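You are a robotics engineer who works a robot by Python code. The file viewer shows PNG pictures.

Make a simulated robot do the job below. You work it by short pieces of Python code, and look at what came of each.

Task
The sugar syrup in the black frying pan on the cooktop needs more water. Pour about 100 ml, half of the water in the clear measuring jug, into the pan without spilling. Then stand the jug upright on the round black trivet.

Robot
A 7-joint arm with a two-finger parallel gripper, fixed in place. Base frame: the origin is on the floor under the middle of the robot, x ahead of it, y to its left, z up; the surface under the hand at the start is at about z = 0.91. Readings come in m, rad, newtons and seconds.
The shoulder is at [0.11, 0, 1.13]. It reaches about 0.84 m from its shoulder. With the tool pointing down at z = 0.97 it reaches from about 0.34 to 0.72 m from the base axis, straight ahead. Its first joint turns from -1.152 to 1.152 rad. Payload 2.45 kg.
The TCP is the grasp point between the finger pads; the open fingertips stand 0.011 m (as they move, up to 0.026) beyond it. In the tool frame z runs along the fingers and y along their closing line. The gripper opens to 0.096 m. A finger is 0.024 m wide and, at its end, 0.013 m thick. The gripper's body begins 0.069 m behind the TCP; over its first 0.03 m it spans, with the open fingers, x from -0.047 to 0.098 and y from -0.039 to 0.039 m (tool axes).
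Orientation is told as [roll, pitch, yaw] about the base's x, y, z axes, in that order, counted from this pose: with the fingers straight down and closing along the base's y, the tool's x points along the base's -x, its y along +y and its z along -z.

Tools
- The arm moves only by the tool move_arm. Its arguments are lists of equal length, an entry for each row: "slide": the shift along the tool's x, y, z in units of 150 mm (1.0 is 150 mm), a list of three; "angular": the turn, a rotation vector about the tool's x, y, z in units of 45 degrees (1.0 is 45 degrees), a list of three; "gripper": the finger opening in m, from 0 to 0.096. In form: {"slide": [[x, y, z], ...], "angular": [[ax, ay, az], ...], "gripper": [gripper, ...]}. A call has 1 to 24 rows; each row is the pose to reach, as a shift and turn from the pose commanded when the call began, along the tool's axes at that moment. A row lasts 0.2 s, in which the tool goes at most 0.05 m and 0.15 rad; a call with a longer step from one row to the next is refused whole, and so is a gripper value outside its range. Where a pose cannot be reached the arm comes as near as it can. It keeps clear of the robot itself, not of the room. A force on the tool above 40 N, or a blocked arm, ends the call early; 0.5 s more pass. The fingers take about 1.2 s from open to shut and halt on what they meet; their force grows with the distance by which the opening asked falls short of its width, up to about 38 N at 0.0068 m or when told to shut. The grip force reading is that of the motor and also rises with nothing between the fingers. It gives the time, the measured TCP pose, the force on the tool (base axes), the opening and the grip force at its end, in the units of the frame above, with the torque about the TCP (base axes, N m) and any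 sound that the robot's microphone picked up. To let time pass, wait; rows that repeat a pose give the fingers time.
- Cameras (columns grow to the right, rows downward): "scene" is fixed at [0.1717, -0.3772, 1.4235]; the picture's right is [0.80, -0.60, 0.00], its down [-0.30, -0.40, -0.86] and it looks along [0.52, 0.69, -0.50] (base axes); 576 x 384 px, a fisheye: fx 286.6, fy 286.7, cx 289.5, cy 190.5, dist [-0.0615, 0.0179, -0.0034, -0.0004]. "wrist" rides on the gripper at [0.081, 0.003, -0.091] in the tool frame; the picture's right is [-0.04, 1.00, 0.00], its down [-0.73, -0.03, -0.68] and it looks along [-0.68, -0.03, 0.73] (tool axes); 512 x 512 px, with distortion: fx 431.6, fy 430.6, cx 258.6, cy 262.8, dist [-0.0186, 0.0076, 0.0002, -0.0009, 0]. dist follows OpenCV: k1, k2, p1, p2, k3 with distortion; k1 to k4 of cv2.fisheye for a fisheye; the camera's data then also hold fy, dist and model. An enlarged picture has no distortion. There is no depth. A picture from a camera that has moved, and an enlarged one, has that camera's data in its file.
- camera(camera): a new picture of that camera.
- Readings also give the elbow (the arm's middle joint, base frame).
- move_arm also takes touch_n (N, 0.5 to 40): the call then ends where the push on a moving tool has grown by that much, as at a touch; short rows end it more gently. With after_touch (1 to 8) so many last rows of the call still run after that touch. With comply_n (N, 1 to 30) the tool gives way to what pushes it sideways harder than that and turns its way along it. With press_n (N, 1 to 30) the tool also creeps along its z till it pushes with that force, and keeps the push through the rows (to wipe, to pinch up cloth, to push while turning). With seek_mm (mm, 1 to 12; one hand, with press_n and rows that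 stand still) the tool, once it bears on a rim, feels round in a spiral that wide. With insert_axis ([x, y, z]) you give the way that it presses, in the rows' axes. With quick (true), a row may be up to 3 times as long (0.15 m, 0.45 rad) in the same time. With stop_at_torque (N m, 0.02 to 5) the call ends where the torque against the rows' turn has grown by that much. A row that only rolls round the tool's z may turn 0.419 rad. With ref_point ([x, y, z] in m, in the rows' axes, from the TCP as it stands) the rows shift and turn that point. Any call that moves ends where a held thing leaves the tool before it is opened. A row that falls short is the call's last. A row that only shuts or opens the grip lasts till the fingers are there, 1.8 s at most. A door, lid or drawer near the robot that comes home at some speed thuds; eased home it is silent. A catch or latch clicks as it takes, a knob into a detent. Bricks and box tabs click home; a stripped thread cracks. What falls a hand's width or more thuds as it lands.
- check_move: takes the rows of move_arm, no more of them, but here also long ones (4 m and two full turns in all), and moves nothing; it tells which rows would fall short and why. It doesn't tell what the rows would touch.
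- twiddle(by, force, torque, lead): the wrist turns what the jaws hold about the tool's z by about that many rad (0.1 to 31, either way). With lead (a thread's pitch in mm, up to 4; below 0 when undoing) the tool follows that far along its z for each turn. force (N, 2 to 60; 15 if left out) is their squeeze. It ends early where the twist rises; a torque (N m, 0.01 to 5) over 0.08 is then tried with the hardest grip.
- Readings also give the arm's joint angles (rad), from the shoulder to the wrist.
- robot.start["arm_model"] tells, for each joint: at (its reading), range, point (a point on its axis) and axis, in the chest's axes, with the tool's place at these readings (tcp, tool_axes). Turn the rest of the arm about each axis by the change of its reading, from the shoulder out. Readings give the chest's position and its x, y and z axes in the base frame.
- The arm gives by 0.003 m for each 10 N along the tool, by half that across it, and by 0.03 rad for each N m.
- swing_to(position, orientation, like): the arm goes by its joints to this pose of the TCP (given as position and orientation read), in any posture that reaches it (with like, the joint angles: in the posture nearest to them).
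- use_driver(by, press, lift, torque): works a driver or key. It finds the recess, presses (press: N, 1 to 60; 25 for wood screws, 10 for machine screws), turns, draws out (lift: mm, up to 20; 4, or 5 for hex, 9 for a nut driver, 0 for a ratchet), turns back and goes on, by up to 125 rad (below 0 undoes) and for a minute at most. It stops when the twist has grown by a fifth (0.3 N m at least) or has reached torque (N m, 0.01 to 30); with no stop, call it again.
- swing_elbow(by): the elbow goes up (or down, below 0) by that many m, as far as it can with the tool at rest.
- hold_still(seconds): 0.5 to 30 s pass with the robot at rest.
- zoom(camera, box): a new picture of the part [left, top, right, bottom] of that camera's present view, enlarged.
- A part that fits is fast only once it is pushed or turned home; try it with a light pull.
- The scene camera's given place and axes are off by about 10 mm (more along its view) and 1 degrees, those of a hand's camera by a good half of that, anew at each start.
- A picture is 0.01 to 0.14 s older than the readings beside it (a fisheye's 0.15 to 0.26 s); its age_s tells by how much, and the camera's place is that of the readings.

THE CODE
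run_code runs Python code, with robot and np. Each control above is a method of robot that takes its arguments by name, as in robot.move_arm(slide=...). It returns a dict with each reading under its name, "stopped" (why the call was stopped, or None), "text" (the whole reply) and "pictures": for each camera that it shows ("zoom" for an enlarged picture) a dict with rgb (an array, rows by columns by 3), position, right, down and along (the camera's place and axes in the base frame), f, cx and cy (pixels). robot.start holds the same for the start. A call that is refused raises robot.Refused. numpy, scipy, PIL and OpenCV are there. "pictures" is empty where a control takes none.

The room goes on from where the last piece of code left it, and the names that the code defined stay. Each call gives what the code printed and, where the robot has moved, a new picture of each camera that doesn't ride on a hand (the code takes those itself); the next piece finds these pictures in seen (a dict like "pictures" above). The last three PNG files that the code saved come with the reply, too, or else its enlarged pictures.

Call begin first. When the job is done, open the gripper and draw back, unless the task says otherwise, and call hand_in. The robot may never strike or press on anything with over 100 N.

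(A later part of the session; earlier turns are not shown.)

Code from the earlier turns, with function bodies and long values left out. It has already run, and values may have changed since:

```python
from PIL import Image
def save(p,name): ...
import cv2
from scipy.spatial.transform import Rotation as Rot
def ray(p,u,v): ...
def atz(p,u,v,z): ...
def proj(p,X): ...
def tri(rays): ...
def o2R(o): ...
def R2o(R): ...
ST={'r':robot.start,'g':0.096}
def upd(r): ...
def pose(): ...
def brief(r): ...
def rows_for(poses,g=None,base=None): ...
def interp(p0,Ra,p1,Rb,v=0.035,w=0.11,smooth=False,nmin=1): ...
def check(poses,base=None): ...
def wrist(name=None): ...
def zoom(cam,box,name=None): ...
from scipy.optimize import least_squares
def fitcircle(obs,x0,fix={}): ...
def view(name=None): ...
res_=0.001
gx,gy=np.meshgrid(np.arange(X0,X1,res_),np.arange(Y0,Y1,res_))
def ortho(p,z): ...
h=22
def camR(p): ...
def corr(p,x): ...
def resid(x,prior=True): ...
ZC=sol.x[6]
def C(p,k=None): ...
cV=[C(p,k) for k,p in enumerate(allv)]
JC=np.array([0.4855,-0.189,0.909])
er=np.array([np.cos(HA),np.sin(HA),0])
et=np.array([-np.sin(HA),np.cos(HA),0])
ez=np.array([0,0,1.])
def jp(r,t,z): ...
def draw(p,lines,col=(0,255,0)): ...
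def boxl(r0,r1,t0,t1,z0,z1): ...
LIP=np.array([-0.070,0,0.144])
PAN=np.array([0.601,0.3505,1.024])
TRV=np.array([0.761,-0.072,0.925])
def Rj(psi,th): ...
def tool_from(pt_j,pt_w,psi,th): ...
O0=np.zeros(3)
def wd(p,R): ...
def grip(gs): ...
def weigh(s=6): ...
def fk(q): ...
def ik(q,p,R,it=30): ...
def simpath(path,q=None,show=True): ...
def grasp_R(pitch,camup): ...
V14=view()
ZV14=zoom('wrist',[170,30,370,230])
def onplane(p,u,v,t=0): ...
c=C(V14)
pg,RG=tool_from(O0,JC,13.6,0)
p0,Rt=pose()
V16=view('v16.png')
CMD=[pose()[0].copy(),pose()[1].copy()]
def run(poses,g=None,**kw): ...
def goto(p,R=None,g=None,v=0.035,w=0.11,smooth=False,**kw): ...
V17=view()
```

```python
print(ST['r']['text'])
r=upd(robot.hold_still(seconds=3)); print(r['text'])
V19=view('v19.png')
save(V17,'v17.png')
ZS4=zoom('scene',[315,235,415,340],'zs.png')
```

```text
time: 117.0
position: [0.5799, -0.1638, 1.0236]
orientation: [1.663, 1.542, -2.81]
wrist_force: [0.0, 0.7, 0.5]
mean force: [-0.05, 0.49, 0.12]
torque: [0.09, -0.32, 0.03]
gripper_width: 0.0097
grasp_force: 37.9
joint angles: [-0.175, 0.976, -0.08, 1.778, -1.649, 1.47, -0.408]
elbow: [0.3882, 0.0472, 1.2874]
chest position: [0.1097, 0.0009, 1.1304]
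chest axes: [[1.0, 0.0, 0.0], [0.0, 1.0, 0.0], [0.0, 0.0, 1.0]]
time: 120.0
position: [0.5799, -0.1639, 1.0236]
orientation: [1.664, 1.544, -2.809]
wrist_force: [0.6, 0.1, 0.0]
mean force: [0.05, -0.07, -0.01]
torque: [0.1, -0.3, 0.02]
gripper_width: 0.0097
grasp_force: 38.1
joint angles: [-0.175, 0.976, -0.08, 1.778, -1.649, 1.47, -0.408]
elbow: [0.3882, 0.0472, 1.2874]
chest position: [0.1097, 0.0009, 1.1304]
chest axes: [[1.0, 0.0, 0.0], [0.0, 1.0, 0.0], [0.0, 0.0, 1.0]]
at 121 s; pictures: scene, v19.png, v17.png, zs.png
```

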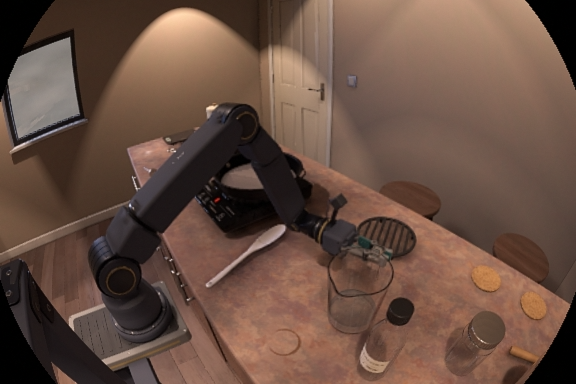

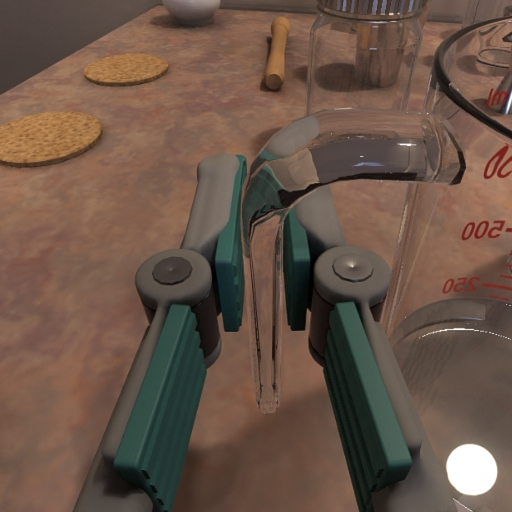

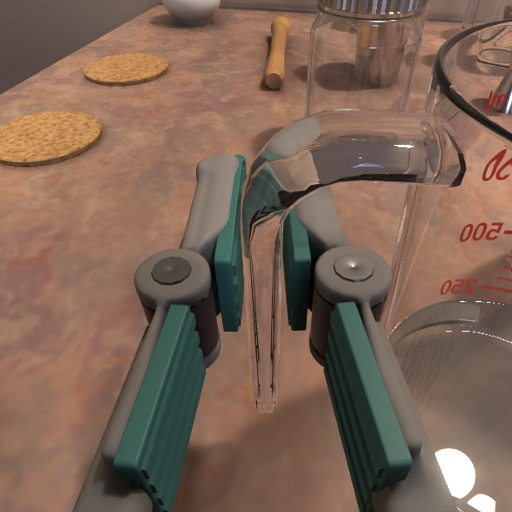

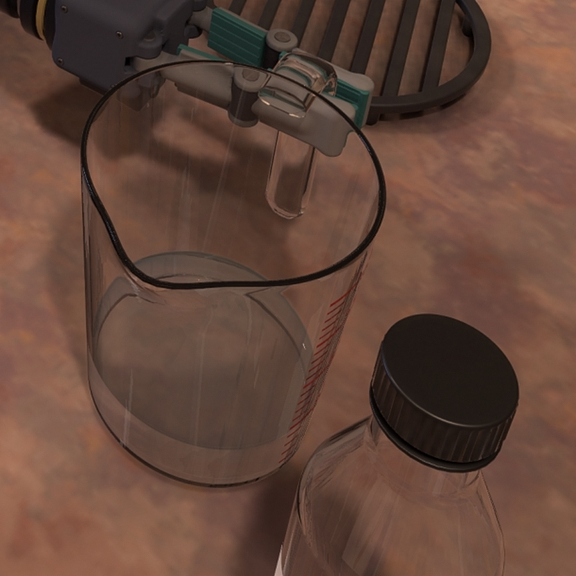

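```python
for nm,V,pts in [('before',V16,[(470,129),(268,391),(400,125)]),('now',V19,[(452,184),(267,410),(390,181)])]:
    c=C(V); print(nm,[onplane(c,*x) for x in pts])
r=goto(CMD[0]+[0,0,0.012],v=0.003)
weigh(6)
V20=view('v20.png'); print(ST['r']['text'])
ZS5=zoom('scene',[315,235,415,340],'zs.png')
```

```text
before [(0.056, 0.1276), (0.0961, 0.025), (0.0706, 0.1284)]
now [(0.0561, 0.1331), (0.0974, 0.0296), (0.0703, 0.1339)]
t 121.8 pos [0.5804, -0.1644, 1.0366] ori [1.655, 1.543, -2.816] F [0.5, -1.1, -4.3] T [0.08, -0.34, -0.02] w 0.0097 gf 38.1 stop None q [-0.175, 0.942, -0.086, 1.789, -1.651, 1.464, -0.429] elb [0.3852, 0.0448, 1.2947]
mean force [0.0, -0.01, -3.42] T [0.08, -0.31, -0.03] w 0.0097 ori [1.603, 1.54, -2.869]
time: 128.3
position: [0.5805, -0.1644, 1.0364]
orientation: [1.603, 1.541, -2.87]
wrist_force: [-1.0, -0.6, -4.3]
mean force: [0.11, -0.06, -3.45]
torque: [0.1, -0.34, 0.01]
gripper_width: 0.0097
grasp_force: 38.3
joint angles: [-0.175, 0.942, -0.086, 1.789, -1.649, 1.463, -0.433]
elbow: [0.3852, 0.0448, 1.2947]
chest position: [0.1097, 0.0009, 1.1304]
chest axes: [[1.0, 0.0, 0.0], [0.0, 1.0, 0.0], [0.0, 0.0, 1.0]]
at 128 s; pictures: scene, v20.png, zs.png
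```

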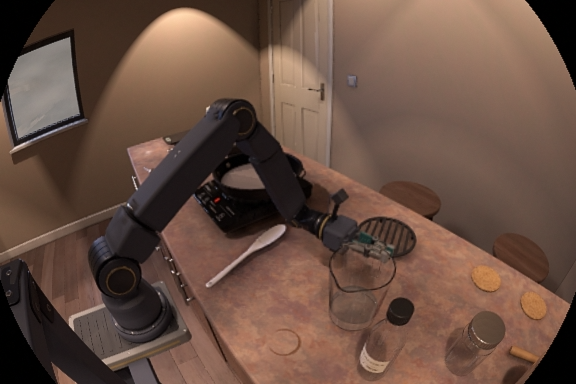

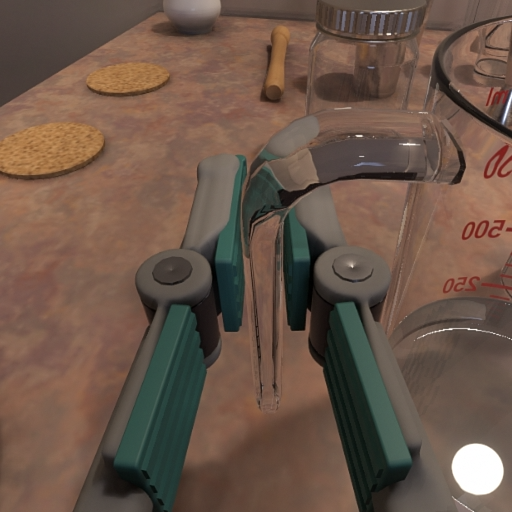

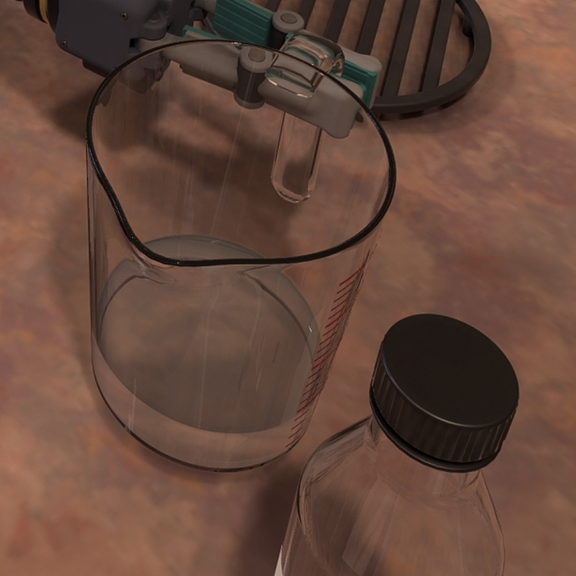

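```python
Wfull=weigh(25)
# tool in jug frame from the V19 state
Rjug=Rj(13.6,0); o19=JC+0.0015*er+0.005*ez
GP=Rjug.T@(V19['tcp']-o19); GR=Rjug.T@o2R(V19['ori']); print(GP,GR)
def jug_pose(p=None,R=None):
    if p is None: p,R=pose()
    Rjg=R@GR.T; return p-Rjg@GP,Rjg
def jug_state(p=None,R=None):
    o,Rq=jug_pose(p,R); up=Rq[:,2]
    a=Rot.from_matrix(Rq).as_euler('ZYX',degrees=True)
    return dict(base=o.round(4),lip=(o+Rq@LIP).round(4),psi=round(np.degrees(np.arctan2(-Rq[0,1],Rq[1,1])),1),tilt=round(np.degrees(np.arctan2(Rq[2,0],Rq[2,2])),2),side=round(np.degrees(np.arcsin(Rq[2,1])),2))
print(jug_state(),jug_state(*CMD))
path=[tool_from(O0,[0.495,-0.17,1.01],13.6,0),tool_from(O0,[0.57,-0.02,1.07],55,0),tool_from(LIP,[0.60,0.15,1.215],95,0),tool_from(LIP,[0.60,0.33,1.135],95,50),tool_from(LIP,[0.60,0.33,1.075],95,78)]
simpath(path); print(robot.check_move(**rows_for(path,base=tuple(CMD)))['text'])
r=goto(*path[0],v=0.02,smooth=True)
r=goto(*path[1],v=0.03,w=0.09,smooth=True)
V21=view('v21.png'); print(jug_state())
```

```text
mean force [0.0, 0.03, -3.51] T [0.09, -0.3, -0.03] w 0.0099 ori [1.603, 1.541, -2.87]
[0.0962 0.0022 0.1096] [[ 0.0267 -0.9996  0.0021]
 [ 0.0025 -0.002  -1.    ]
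 [ 0.9996  0.0267  0.0025]]
{'base': array([ 0.4872, -0.1891,  0.9271]), 'lip': array([ 0.4196, -0.2056,  1.0713]), 'psi': np.float64(13.6), 'tilt': np.float64(-0.18), 'side': np.float64(0.09)} {'base': array([ 0.4848, -0.1888,  0.9272]), 'lip': array([ 0.4178, -0.2053,  1.0717]), 'psi': np.float64(13.3), 'tilt': np.float64(-0.41), 'side': np.float64(0.23)}
[-0.21  0.75 -0.08  1.79 -1.62  1.48 -0.63] err 0.0 elb [0.34 0.05 1.35] wr [0.54 0.07 1.12] 
[-0.44  0.51  0.07  1.99 -1.97  1.33 -0.64] err 0.0 elb [0.27 0.08 1.4 ] wr [0.45 0.18 1.18] 
[-0.66  0.54  0.24  1.95 -2.29  1.19 -0.6 ] err 0.0 elb [0.25 0.12 1.39] wr [0.37 0.3  1.18] 
[-0.78  0.77  0.44  1.31 -2.09  1.21 -0.25] err 0.0 elb [0.27 0.18 1.34] wr [0.37 0.44 1.24] 
[-0.61  0.65  0.5   1.59 -2.18  1.21  0.39] err 0.0 elb [0.28 0.14 1.37] wr [0.38 0.38 1.23] 
every row is in reach
t 155.2 pos [0.5898, -0.1436, 1.119] ori [1.685, 1.54, -2.788] F [0.8, 0.5, -3.4] T [0.1, -0.32, 0.03] w 0.0099 gf 38.0 stop None q [-0.216, 0.752, -0.086, 1.78, -1.609, 1.477, -0.634] elb [0.3461, 0.0494, 1.3473]
t 158.2 pos [0.6243, 0.0613, 1.1795] ori [1.635, 1.546, -2.114] F [-0.5, 0.5, -3.5] T [0.33, -0.21, -0.01] w 0.0099 gf 37.7 stop None q [-0.443, 0.508, 0.072, 1.981, -1.963, 1.326, -0.637] elb [0.2715, 0.0789, 1.4009]
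{'base': array([ 0.5713, -0.0186,  1.0697]), 'lip': array([ 0.5311, -0.0765,  1.2134]), 'psi': np.float64(55.1), 'tilt': np.float64(0.23), 'side': np.float64(0.04)}
at 159 s; pictures: scene, v21.png
```

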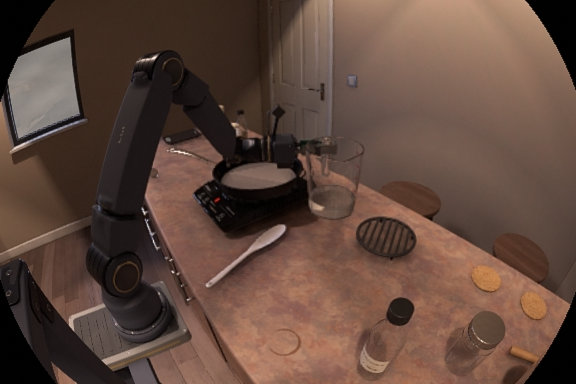

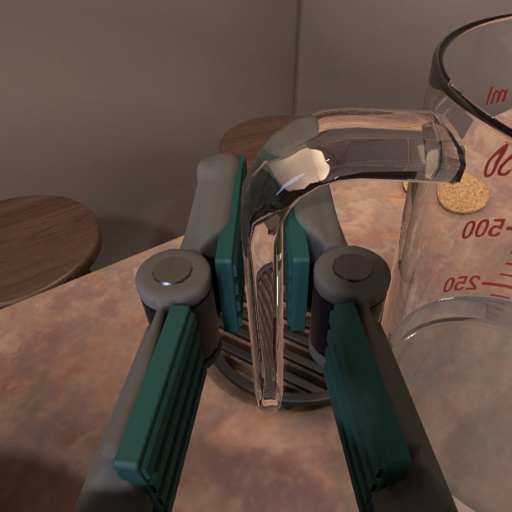

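```python
Zc=zoom('scene',[220,200,480,384])
def ortho2(p,z):
    P=np.stack([gx.ravel(),gy.ravel(),np.full(gx.size,z)],1)
    uv=proj(p,P).astype(np.float32); u=uv[:,0].reshape(gx.shape); v=uv[:,1].reshape(gx.shape)
    im=cv2.remap(p['rgb'],u,v,cv2.INTER_LINEAR); m=cv2.remap(np.ones(p['rgb'].shape[:2],np.uint8),u,v,cv2.INTER_NEAREST)
    f=np.log(im.astype(np.float32)+10); f=cv2.GaussianBlur(f,(0,0),1.0)-cv2.GaussianBlur(f,(0,0),7)
    return im,m,f
OS=ortho2(Zc,ZC); MM=[]; s=26
for k in (0,1,2,3,6,7):
    Ok=ortho(cV[k],ZC)
    for a in range(h+s,gx.shape[0]-h-s,30):
      for b in range(h+s,gx.shape[1]-h-s,30):
        if Ok[1][a-h:a+h+1,b-h:b+h+1].min()==0 or OS[1][a-h-s:a+h+s+1,b-h-s:b+h+s+1].min()==0: continue
        T=Ok[2][a-h:a+h+1,b-h:b+h+1]
        if np.abs(T).max()>0.22: continue
        c=cv2.matchTemplate(OS[2][a-h-s:a+h+s+1,b-h-s:b+h+s+1],T,cv2.TM_CCOEFF_NORMED)
        kk=np.unravel_index(c.argmax(),c.shape)
        if c[kk]<0.7 or min(kk)==0 or max(kk)==2*s: continue
        Pi=np.array([gx[a,b],gy[a,b],ZC]); MM.append((Pi,proj(Zc,Pi+np.array([kk[1]-s,kk[0]-s,0])*res_)[0]))
Pw=np.array([m[0] for m in MM]); Uv=np.array([m[1] for m in MM])
s2=least_squares(lambda x:np.concatenate([(proj(corr(Zc,x),Pw)-Uv).ravel(),x[:3]/0.015,x[3:]/0.02]),np.zeros(6),loss='soft_l1',x_scale=0.01)
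XS=s2.x; print(len(MM),XS,np.median(np.abs(s2.fun)))
def CS(p): return corr(p,XS)
def circ(c,r,Rq=np.eye(3)): 
    a=np.linspace(0,2*np.pi,60); return [np.array(c)+Rq@np.array([r*np.cos(t),r*np.sin(t),0]) for t in a]
def jug_lines():
    o,Rq=jug_pose()
    return [circ(o+Rq@[0,0,0.145],0.0586,Rq),circ(o+Rq@[0,0,0.002],0.048,Rq),[o+Rq@LIP,o+Rq@(LIP+[0.012,0,0])]]
r=goto(*path[2],v=0.03,w=0.09,smooth=True)
V22=view(); print(jug_state())
Zp=zoom('scene',[195,85,345,235],'zs.png')
Image.fromarray(draw(CS(Zp),jug_lines()+[circ(PAN,0.1507)])).save('zso.png')
```

```text
390 [ 0.0173  0.002  -0.0052  0.0047 -0.0034  0.0173] 0.14532573586002684
t 162.0 pos [0.5836, 0.3169, 1.1793] ori [1.544, 1.545, -1.505] F [-0.3, 0.2, -4.3] T [0.35, 0.05, 0.0] w 0.0099 gf 37.7 stop None q [-0.674, 0.538, 0.227, 1.944, -2.286, 1.182, -0.599] elb [0.2534, 0.1225, 1.3923]
{'base': array([0.594 , 0.2212, 1.0704]), 'lip': array([0.6006, 0.1518, 1.2145]), 'psi': np.float64(95.1), 'tilt': np.float64(-0.12), 'side': np.float64(0.15)}
at 162 s; pictures: scene, zs.png, zso.png
```

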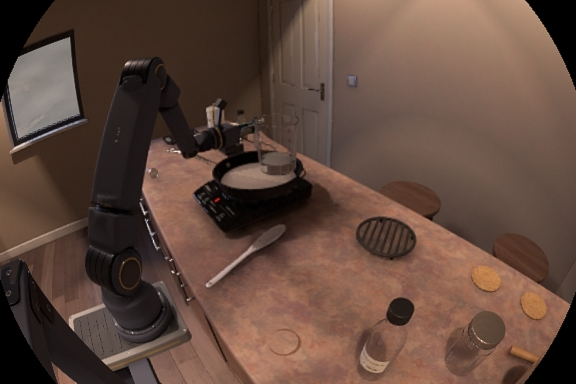

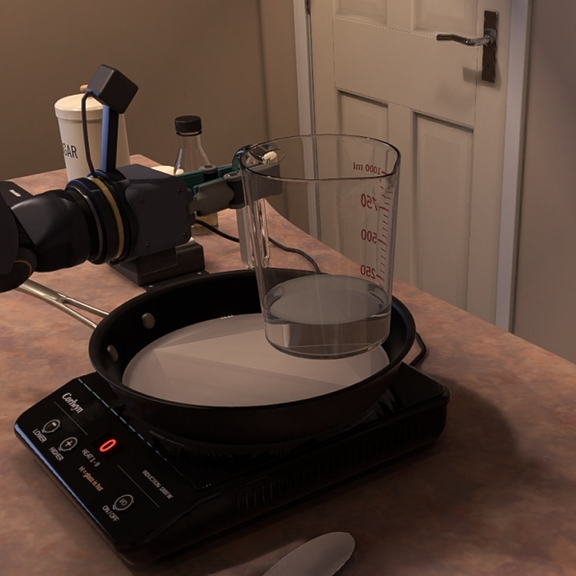

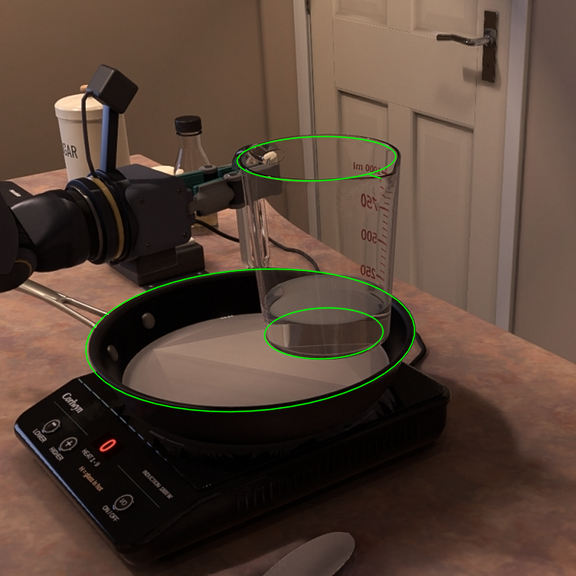

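```python
PSI=95
def lipz(th,low=1.052): 
    t=np.radians(th); return low+0.144*np.cos(t)-0.02*np.sin(t)
def pour_pose(th,y=0.335,low=1.052): return tool_from(LIP,[0.60,y,lipz(th,low)],PSI,th)
n=24; ps=[]
for s_ in (1-np.cos(np.pi*np.arange(1,n+1)/n))/2:
    ps.append(pour_pose(45*s_,0.15+(0.335-0.15)*s_,1.071+(1.055-1.071)*s_))
r=run(ps); brief(r); print(jug_state())
TH=45
def tilt_to(th,rate=5,hold=0):
    global TH
    n=max(1,int(np.ceil(abs(th-TH)/(rate*0.2))))
    ps=[pour_pose(TH+(th-TH)*k/n) for k in range(1,n+1)]+[pour_pose(th)]*hold
    r=run(ps); TH=th; return r
r=tilt_to(52); brief(r)
W52=weigh(20); print(jug_state())
V23=view('v23.png')
Zp=zoom('scene',[195,85,325,215],'zs.png')
Image.fromarray(draw(CS(Zp),jug_lines()+[circ(PAN,0.1507)])).save('zso.png')
```

```text
t 167.4 pos [0.5856, 0.4777, 1.234] ori [-1.574, 0.82, 1.656] F [0.6, 0.3, -3.1] T [0.12, 0.06, 0.0] w 0.0099 gf 38.2 stop None q [-0.824, 0.817, 0.412, 1.246, -2.075, 1.206, -0.361] elb [0.2742, 0.192, 1.331]
{'base': array([0.5869, 0.4862, 1.0884]), 'lip': array([0.6002, 0.3359, 1.142 ]), 'psi': np.float64(95.0), 'tilt': np.float64(44.55), 'side': np.float64(0.06)}
t 169.1 pos [0.5864, 0.4647, 1.2325] ori [-1.577, 0.694, 1.656] F [0.4, 0.5, -3.7] T [0.07, 0.04, -0.01] w 0.0099 gf 37.9 stop None q [-0.794, 0.789, 0.421, 1.309, -2.094, 1.208, -0.197] elb [0.2755, 0.1834, 1.3362]
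mean force [0.0, -0.03, -3.53] T [0.06, 0.04, 0.01] w 0.0099 ori [-1.575, 0.695, 1.656]
{'base': array([0.5863, 0.4913, 1.0892]), 'lip': array([0.6001, 0.3355, 1.1235]), 'psi': np.float64(95.1), 'tilt': np.float64(51.71), 'side': np.float64(-0.0)}
at 190 s; pictures: scene, v23.png, zs.png, zso.png
```

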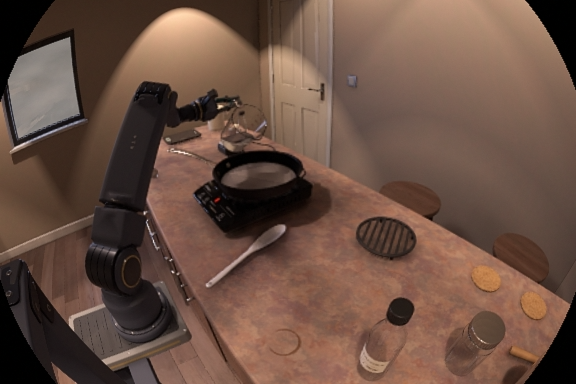

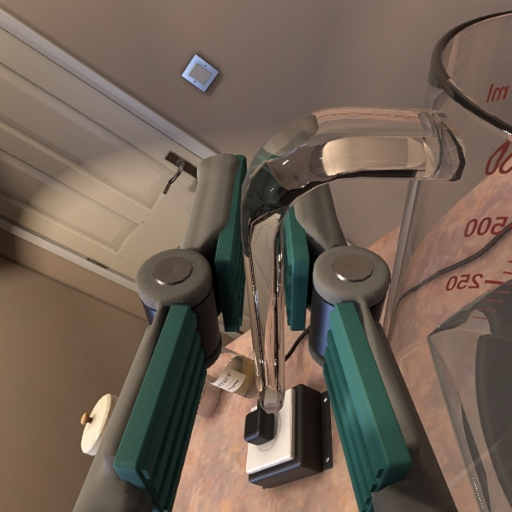

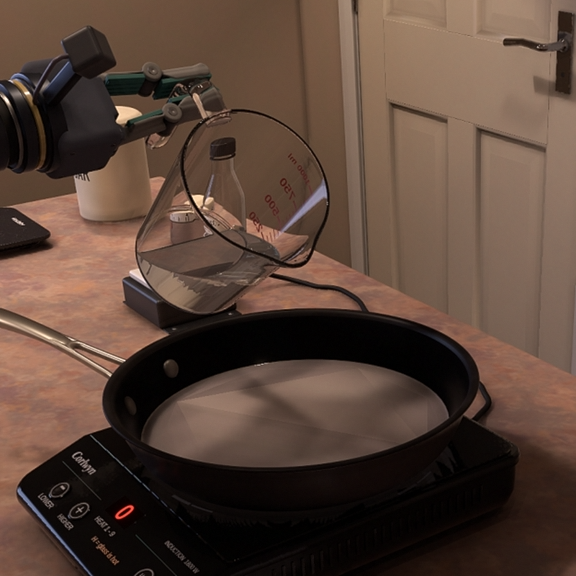

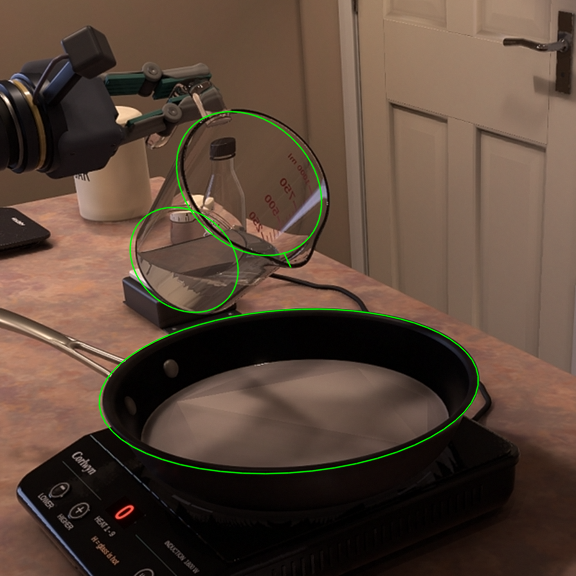

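```python
WF=3.52
def step(th,rate=3,wait=2,ws=6):
    r=tilt_to(th,rate)
    z=zoom('scene',[215,100,305,190])
    upd(robot.hold_still(seconds=wait))
    w=weigh(ws); out=(WF+w[2])/9.81*1000
    print(th,jug_state()['tilt'],'poured ml',round(out,1),'gf',ST['r']['grasp_force']); return out,z
zs_=[]
for th in (59,62,64,65.5,67):
    out,z=step(th); zs_.append(z)
    if out>20: break
save(zs_[-2],'a.png'); save(zs_[-1],'b.png'); zoom('scene',[215,100,305,190],'c.png');
```

```text
mean force [0.08, -0.05, -3.44] T [0.02, 0.05, -0.02] w 0.0099 ori [-1.577, 0.57, 1.659]
59 58.87 poured ml 8.2 gf 38.1
mean force [-0.02, -0.03, -3.57] T [0.03, 0.02, -0.01] w 0.0099 ori [-1.573, 0.518, 1.654]
62 61.85 poured ml -5.1 gf 38.7
mean force [-0.09, 0.01, -3.65] T [-0.01, -0.01, -0.01] w 0.0099 ori [-1.572, 0.488, 1.66]
64 63.57 poured ml -13.3 gf 37.5
mean force [-0.11, -0.01, -3.55] T [-0.02, 0.04, 0.02] w 0.0099 ori [-1.576, 0.46, 1.658]
65.5 65.17 poured ml -3.1 gf 37.7
mean force [0.06, 0.1, -3.3] T [0.0, 0.01, -0.01] w 0.0099 ori [-1.574, 0.436, 1.653]
67 66.55 poured ml 22.4 gf 38.1
at 238 s; pictures: scene, a.png, b.png, c.png
```

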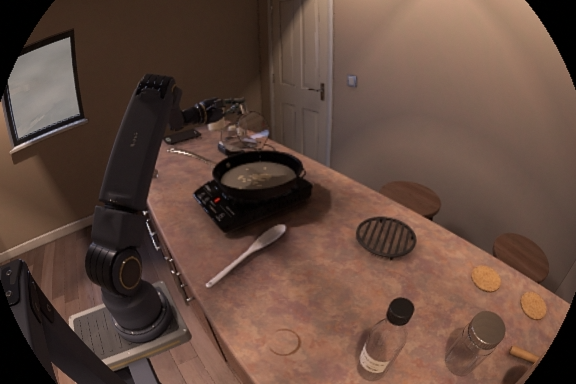

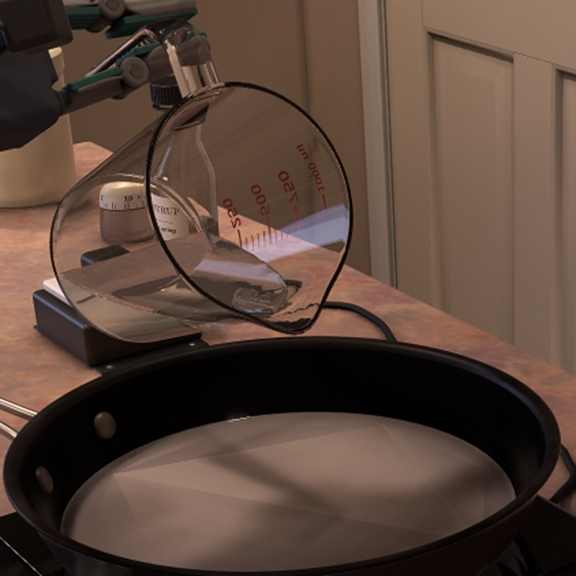

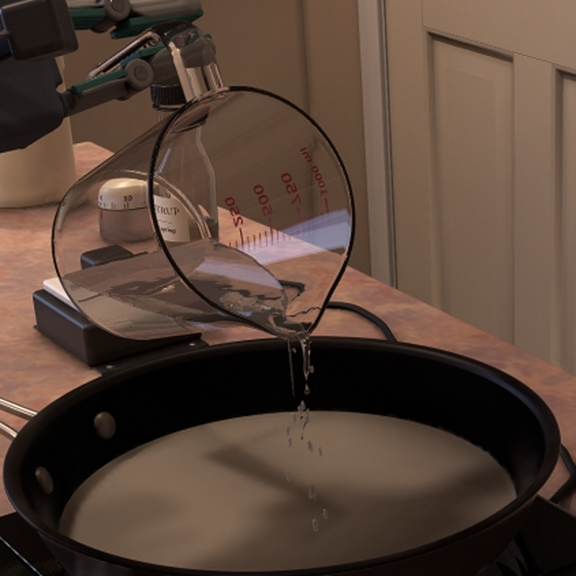

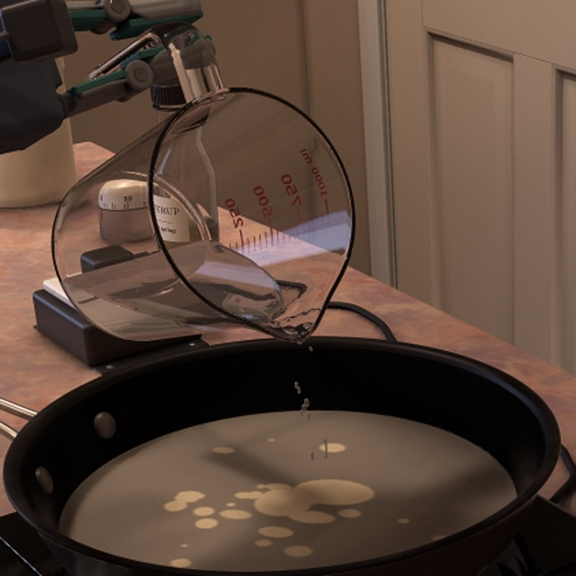

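```python
out,z=step(70,rate=2,wait=4,ws=12)
save(z,'b.png'); zoom('scene',[215,100,305,190],'c.png');
```

```text
mean force [0.04, -0.07, -2.84] T [-0.07, 0.04, -0.01] w 0.0099 ori [-1.572, 0.382, 1.658]
70 69.64 poured ml 69.3 gf 38.0
at 260 s; pictures: scene, b.png, c.png
```

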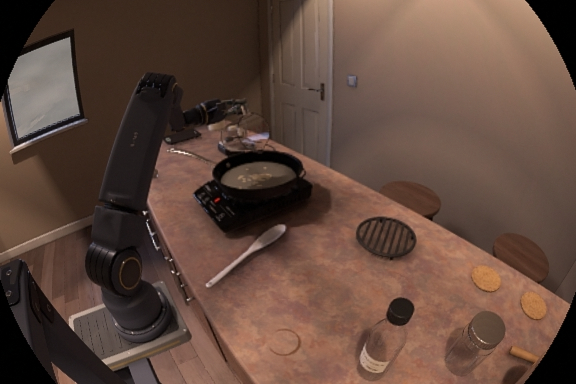

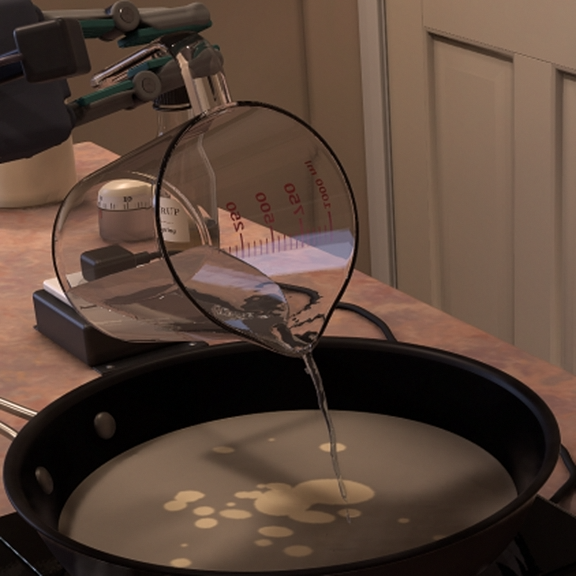

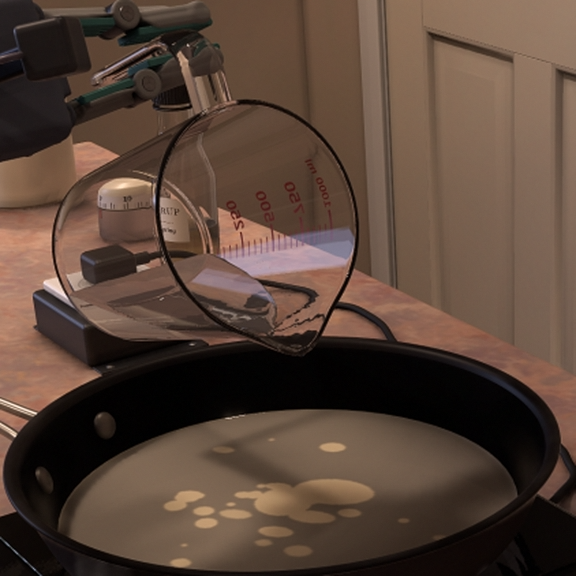

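```python
w=weigh(25); now=(WF+w[2])/9.81*1000; print(now)
est=(now*25+69.3*12)/37
d=(95-est)/14.0; print(est,d)
out,z=step(70+d,rate=2,wait=6,ws=30)
save(z,'b.png'); zoom('scene',[215,100,305,190],'c.png');
```

```text
mean force [0.01, 0.04, -2.88] T [-0.04, 0.0, -0.02] w 0.0099 ori [-1.572, 0.382, 1.658]
65.2395514780836
66.55645370140783 2.0316818784708692
mean force [0.02, 0.0, -2.63] T [-0.03, 0.01, 0.0] w 0.0099 ori [-1.576, 0.341, 1.658]
72.03168187847086 71.99 poured ml 90.7 gf 38.0
at 323 s; pictures: scene, b.png, c.png
```

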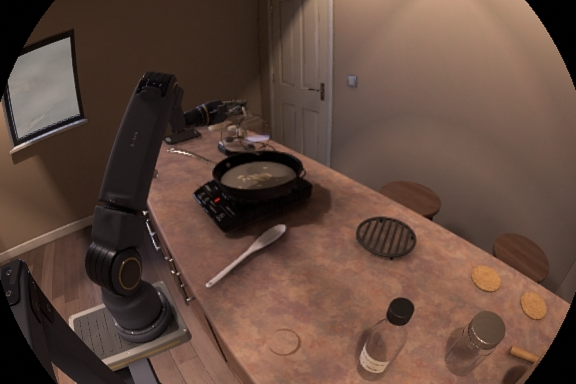

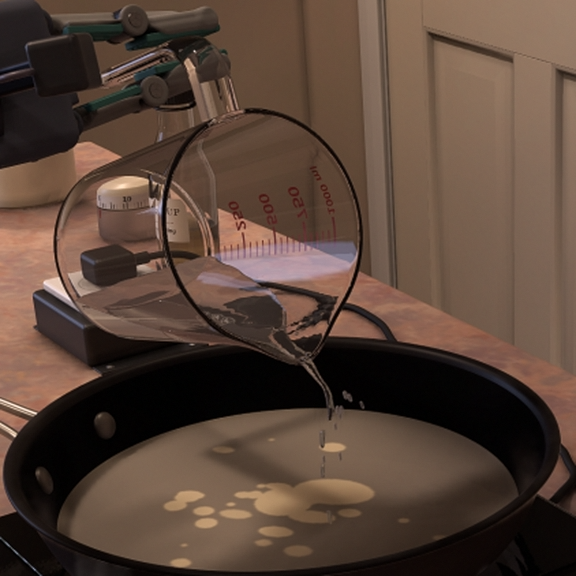

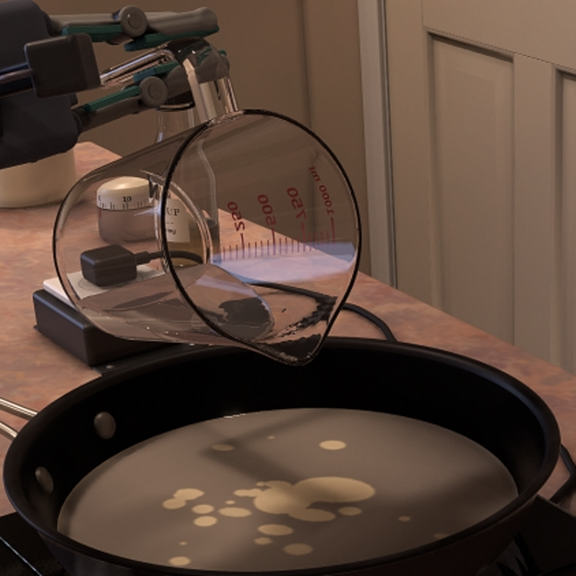

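```python
w=weigh(30); now=(WF+w[2])/9.81*1000; est=(now+90.7)/2; d=(100-est)/11.5; print(now,est,d)
if d>0.25:
    out,z=step(TH+d,rate=2,wait=6,ws=30)
    save(z,'b.png')
zoom('scene',[215,100,305,190],'c.png');
```

```text
mean force [0.03, -0.06, -2.58] T [0.01, 0.0, 0.0] w 0.0099 ori [-1.576, 0.341, 1.658]
95.82059123343525 93.26029561671763 0.5860612507202063
mean force [0.07, 0.0, -2.6] T [-0.04, -0.02, -0.01] w 0.0099 ori [-1.575, 0.33, 1.66]
72.61774312919107 72.62 poured ml 93.8 gf 38.5
at 390 s; pictures: scene, b.png, c.png
```

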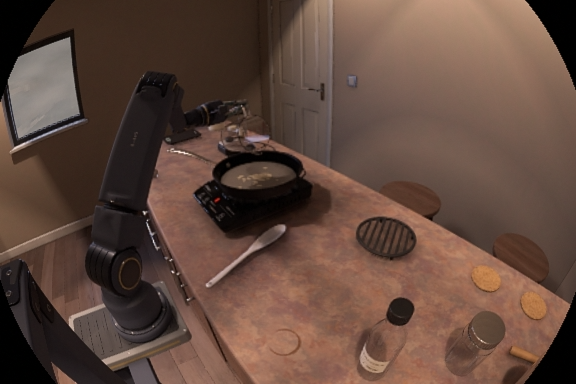

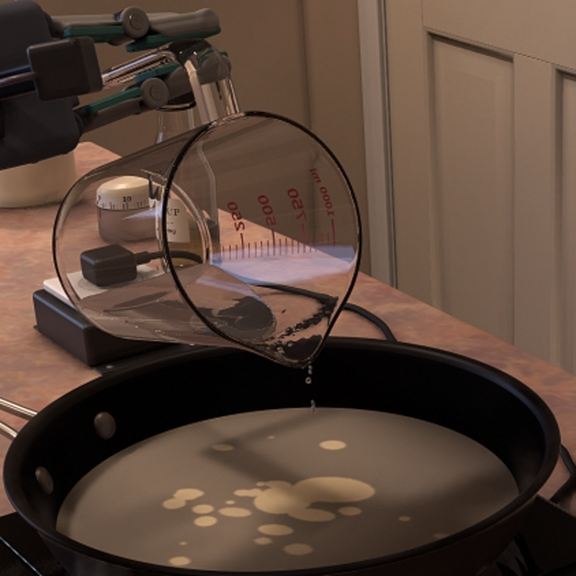

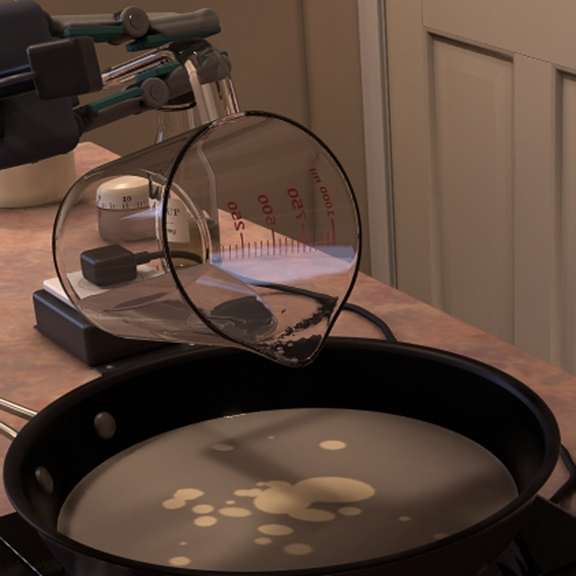

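```python
r=tilt_to(60,rate=6); r=tilt_to(45,rate=10); upd(robot.hold_still(seconds=3))
ps=[]
for s_ in (1-np.cos(np.pi*np.arange(1,25)/24))/2:
    ps.append(pour_pose(45*(1-s_),0.335+(0.15-0.335)*s_,1.052+(1.071-1.052)*s_))
r=run(ps); brief(r); TH=0
upd(robot.hold_still(seconds=3))
w=weigh(30); print('poured',(WF+w[2])/9.81*1000, jug_state())
V24=view('v24.png')
Zp2=zoom('scene',[195,85,345,235],'zs.png')
Zl=zoom('scene',[250,130,310,190],'zl.png')
```

```text
t 402.8 pos [0.5836, 0.3166, 1.1802] ori [1.588, 1.539, -1.461] F [-0.1, -0.6, -0.8] T [0.24, 0.04, -0.01] w 0.0099 gf 37.7 stop None q [-0.663, 0.538, 0.239, 1.944, -2.29, 1.183, -0.611] elb [0.2528, 0.1207, 1.3922]
mean force [-0.03, -0.03, -2.58] T [0.21, 0.02, 0.0] w 0.0099 ori [1.592, 1.538, -1.457]
poured 95.82059123343525 {'base': array([0.5943, 0.2206, 1.0709]), 'lip': array([0.6009, 0.1517, 1.2153]), 'psi': np.float64(95.2), 'tilt': np.float64(-0.35), 'side': np.float64(0.1)}
at 436 s; pictures: scene, v24.png, zs.png, zl.png
```

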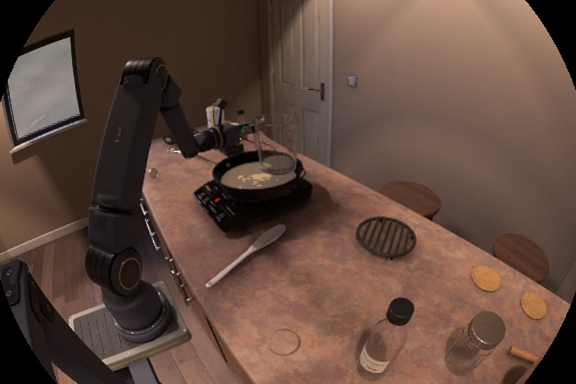

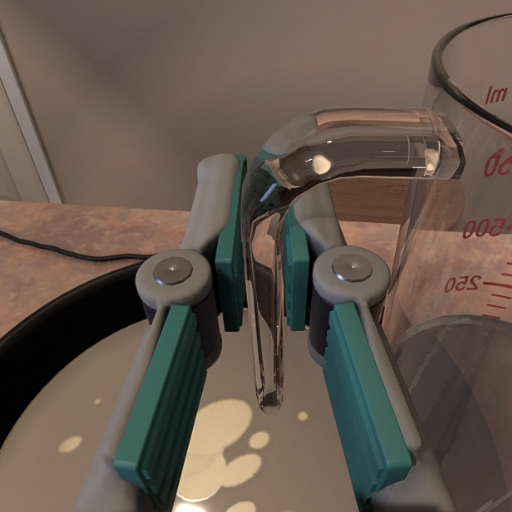

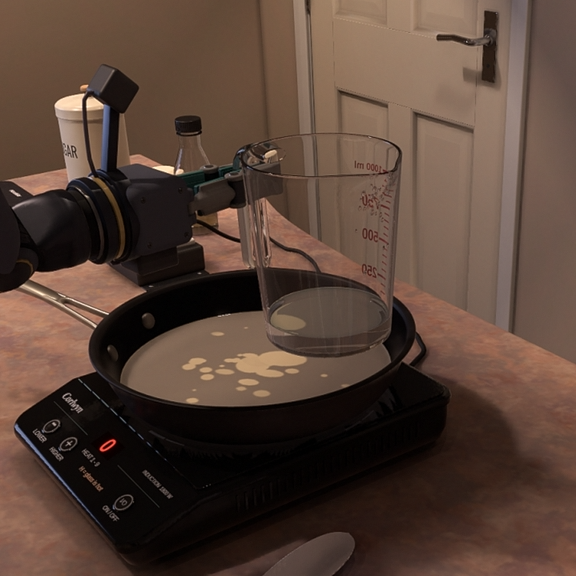

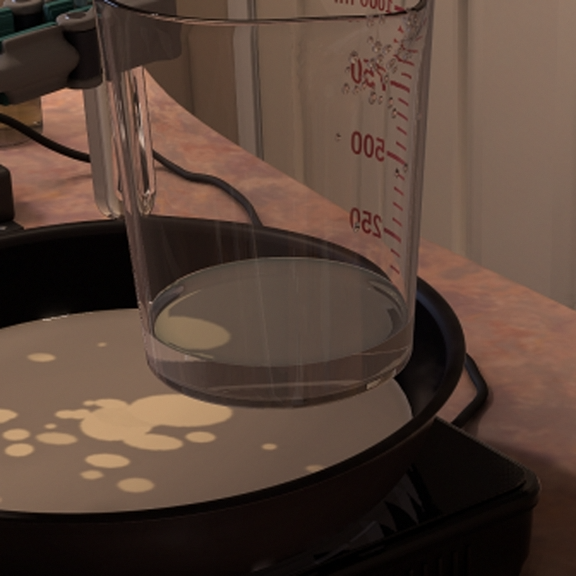

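```python
PS2=73
path=[tool_from(O0,[0.68,0.02,1.07],80,0),tool_from(O0,[0.758,-0.071,1.03],PS2,0),tool_from(O0,[0.758,-0.071,0.965],PS2,0),tool_from(O0,[0.758,-0.071,0.922],PS2,0)]
p,R=path[-1]; chk=path+[(p-R[:,2]*0.06,R),(p-R[:,2]*0.06+[0,0,0.15],R)]
simpath(chk); print(robot.check_move(**rows_for(chk,base=tuple(CMD)))['text'])
for pp in path[:3]:
    r=goto(*pp,v=0.025,w=0.08,smooth=True)
    if r.get('bad'): break
V25=view('v25.png'); print(jug_state())
Zt=zoom('scene',[335,160,445,270],'zs.png')
o,Rq=jug_pose()
Image.fromarray(draw(CS(Zt),jug_lines()+[circ(TRV,0.09),circ([o[0],o[1],0.925],0.048)])).save('zso.png')
```

```text
[-0.34  0.55  0.06  1.91 -2.47  1.02 -0.46] err 0.0 elb [0.29 0.07 1.39] wr [0.48 0.15 1.18] 
[-0.19  0.8  -0.01  1.59 -2.53  0.91 -0.42] err 0.0 elb [0.36 0.05 1.34] wr [0.58 0.08 1.14] 
[-0.18  0.94 -0.01  1.57 -2.58  1.02 -0.34] err 0.0 elb [0.38 0.05 1.3 ] wr [0.58 0.08 1.07] 
[-0.18  1.04 -0.01  1.54 -2.6   1.08 -0.3 ] err 0.0 elb [0.4  0.05 1.27] wr [0.58 0.08 1.03] 
[-0.23  0.96  0.01  1.78 -2.57  1.23 -0.25] err 0.0 elb [0.38 0.07 1.29] wr [0.52 0.1  1.03] 
[-0.23  0.59  0.01  1.82 -2.47  0.96 -0.46] err 0.0 elb [0.31 0.05 1.38] wr [0.52 0.1  1.18] 
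every row is in reach
t 439.8 pos [0.6951, 0.1164, 1.1798] ori [1.691, 1.543, -1.618] F [0.5, -0.1, -2.8] T [0.25, -0.04, 0.0] w 0.0099 gf 37.8 stop None q [-0.349, 0.55, 0.051, 1.904, -2.466, 1.018, -0.459] elb [0.2921, 0.0661, 1.39]
t 442.0 pos [0.7854, 0.023, 1.1389] ori [1.649, 1.546, -1.785] F [0.9, 0.1, -2.5] T [0.24, -0.11, 0.0] w 0.0099 gf 37.9 stop None q [-0.199, 0.799, -0.026, 1.58, -2.522, 0.902, -0.421] elb [0.3561, 0.0491, 1.3335]
t 443.4 pos [0.7856, 0.0222, 1.0747] ori [1.695, 1.539, -1.74] F [0.0, -0.5, -2.2] T [0.23, -0.02, -0.01] w 0.0099 gf 37.8 stop None q [-0.182, 0.941, -0.002, 1.567, -2.578, 1.019, -0.351] elb [0.3831, 0.0501, 1.2983]
{'base': array([ 0.759 , -0.0711,  0.9663]), 'lip': array([ 0.739 , -0.1374,  1.1106]), 'psi': np.float64(73.3), 'tilt': np.float64(-0.28), 'side': np.float64(-0.05)}
at 444 s; pictures: scene, v25.png, zs.png, zso.png
```

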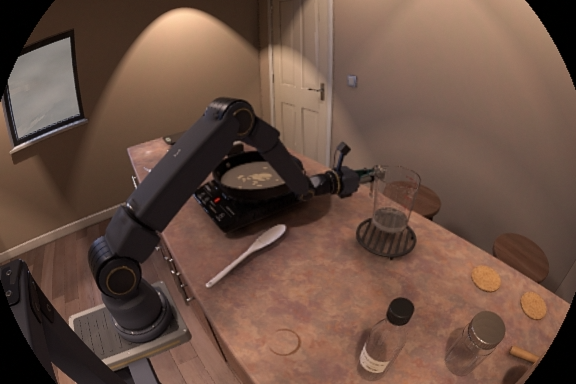

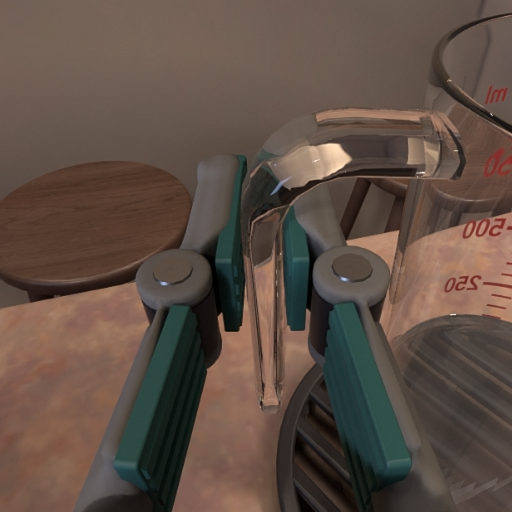

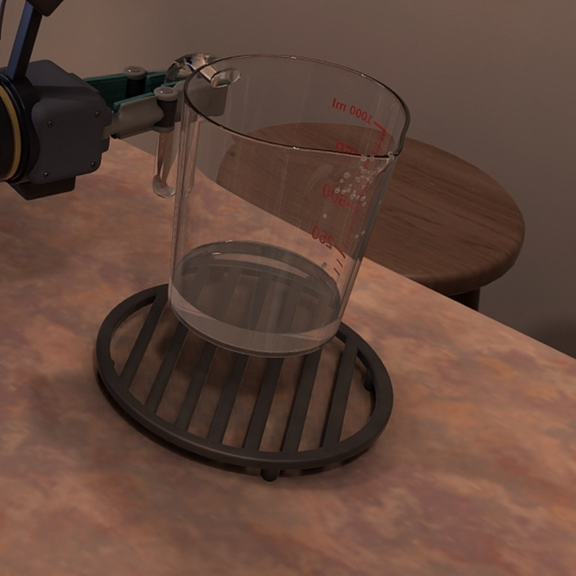

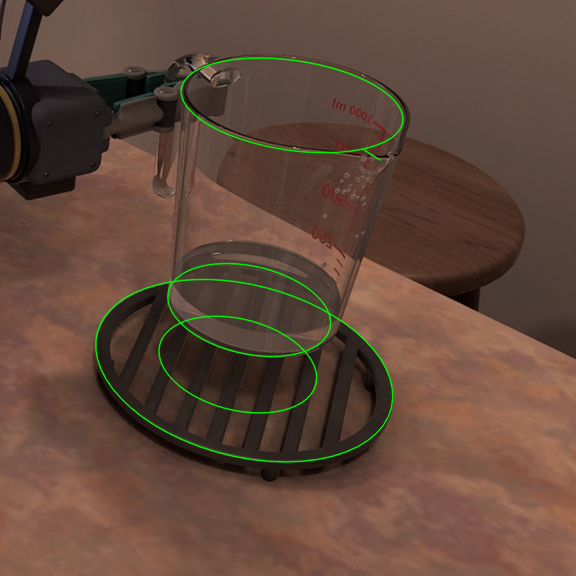

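```python
r=goto(*tool_from(O0,[0.758,-0.071,0.936],PS2,0),v=0.006)
print(jug_state()); w=weigh(2)
for k in range(14):
    r=run([(CMD[0]+[0,0,-0.0015],CMD[1])]*2)
    w=weigh(1.5); print(jug_state()['base'])
    if w[2]>-0.8: break
V26=view('v26.png'); print(jug_state())
Zt=zoom('scene',[335,165,445,275],'zs.png')
```

```text
t 445.2 pos [0.7846, 0.0222, 1.0451] ori [1.687, 1.541, -1.749] F [-1.2, 0.7, -2.8] T [0.21, -0.05, -0.01] w 0.0099 gf 38.3 stop None q [-0.185, 1.012, -0.005, 1.546, -2.59, 1.059, -0.319] elb [0.3936, 0.0534, 1.2777]
{'base': array([ 0.7586, -0.0707,  0.9358]), 'lip': array([ 0.7382, -0.1372,  1.08  ]), 'psi': np.float64(73.0), 'tilt': np.float64(-0.17), 'side': np.float64(-0.06)}
mean force [0.1, 0.09, -2.5] T [0.25, -0.06, 0.0] w 0.0099 ori [1.675, 1.541, -1.761]
mean force [0.08, 0.08, -2.68] T [0.21, -0.07, 0.01] w 0.0099 ori [1.674, 1.54, -1.76]
[ 0.7595 -0.0703  0.9342]
mean force [0.11, -0.03, -2.55] T [0.22, -0.06, 0.04] w 0.0099 ori [1.676, 1.54, -1.759]
[ 0.7599 -0.0698  0.9335]
mean force [-0.15, -0.26, -2.64] T [0.23, -0.07, -0.05] w 0.0099 ori [1.672, 1.54, -1.759]
[ 0.7586 -0.071   0.9319]
mean force [0.02, -0.14, -2.53] T [0.22, -0.1, 0.02] w 0.0099 ori [1.677, 1.539, -1.759]
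[ 0.7604 -0.069   0.9311]
mean force [-0.09, 0.24, -2.7] T [0.21, -0.07, -0.03] w 0.0099 ori [1.674, 1.539, -1.762]
[ 0.7586 -0.0711  0.929 ]
mean force [-0.06, 0.05, -2.29] T [0.21, -0.03, -0.01] w 0.0099 ori [1.674, 1.539, -1.76]
[ 0.7588 -0.0709  0.9267]
mean force [-0.02, 0.18, -2.31] T [0.21, -0.03, -0.02] w 0.0099 ori [1.673, 1.54, -1.758]
[ 0.7595 -0.071   0.9259]
mean force [-0.04, -0.08, -2.58] T [0.26, -0.06, 0.02] w 0.0099 ori [1.676, 1.538, -1.756]
[ 0.7586 -0.0703  0.9248]
mean force [0.08, 1.13, 1.74] T [0.13, -0.03, 0.01] w 0.0099 ori [1.699, 1.536, -1.736]
[ 0.7585 -0.0701  0.9247]
{'base': array([ 0.7586, -0.0703,  0.9248]), 'lip': array([ 0.7385, -0.136 ,  1.0694]), 'psi': np.float64(73.2), 'tilt': np.float64(-0.5), 'side': np.float64(-0.12)}
at 466 s; pictures: scene, v26.png, zs.png
```

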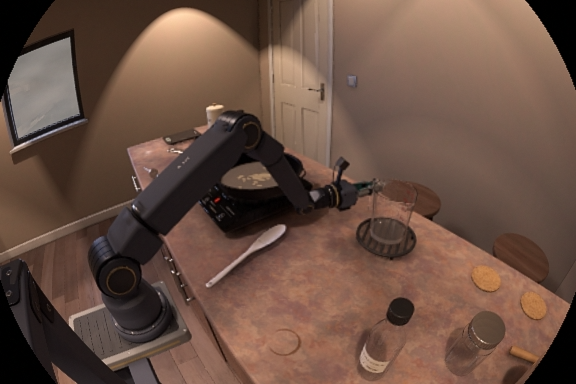

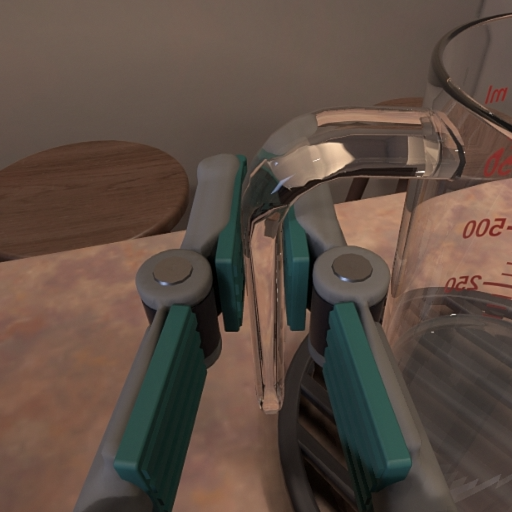

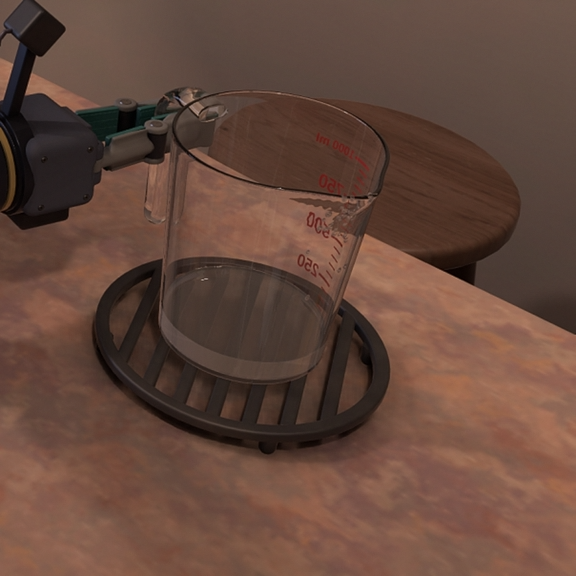

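```python
grip([0.028]); weigh(2)
V27=view('v27.png')
if ST['r']['gripper_width']>0.024:
    r=goto(CMD[0]+[0,0,-0.006],v=0.003,touch_n=3)
    r=goto(CMD[0]-CMD[1][:,2]*0.065,v=0.006,touch_n=2.5)
V28=view('v28.png')
Zt=zoom('scene',[335,165,445,275],'zs.png')
```

```text
t 466.9 pos [0.7851, 0.0226, 1.034] ori [1.673, 1.537, -1.762] F [-0.6, -0.7, 0.0] T [0.01, -0.02, -0.03] w 0.0275 gf 0.4 stop None q [-0.185, 1.042, -0.009, 1.536, -2.595, 1.075, -0.309] elb [0.3956, 0.053, 1.2691]
mean force [-0.18, -0.21, -0.22] T [-0.01, 0.02, 0.03] w 0.0275 ori [1.687, 1.536, -1.746]
t 470.4 pos [0.7849, 0.0228, 1.0269] ori [1.69, 1.536, -1.743] F [-0.1, 0.6, 0.4] T [0.01, -0.01, -0.01] w 0.0275 gf 0.1 stop None q [-0.187, 1.059, -0.009, 1.527, -2.599, 1.084, -0.302] elb [0.401, 0.0531, 1.2645]
t 473.5 pos [0.7221, 0.0399, 1.0254] ori [1.686, 1.538, -1.747] F [-0.1, 0.2, 0.1] T [0.01, 0.04, 0.01] w 0.0275 gf 0.0 stop None q [-0.246, 0.965, 0.003, 1.791, -2.567, 1.248, -0.241] elb [0.3821, 0.0706, 1.2909]
at 474 s; pictures: scene, v27.png, v28.png, zs.png
```

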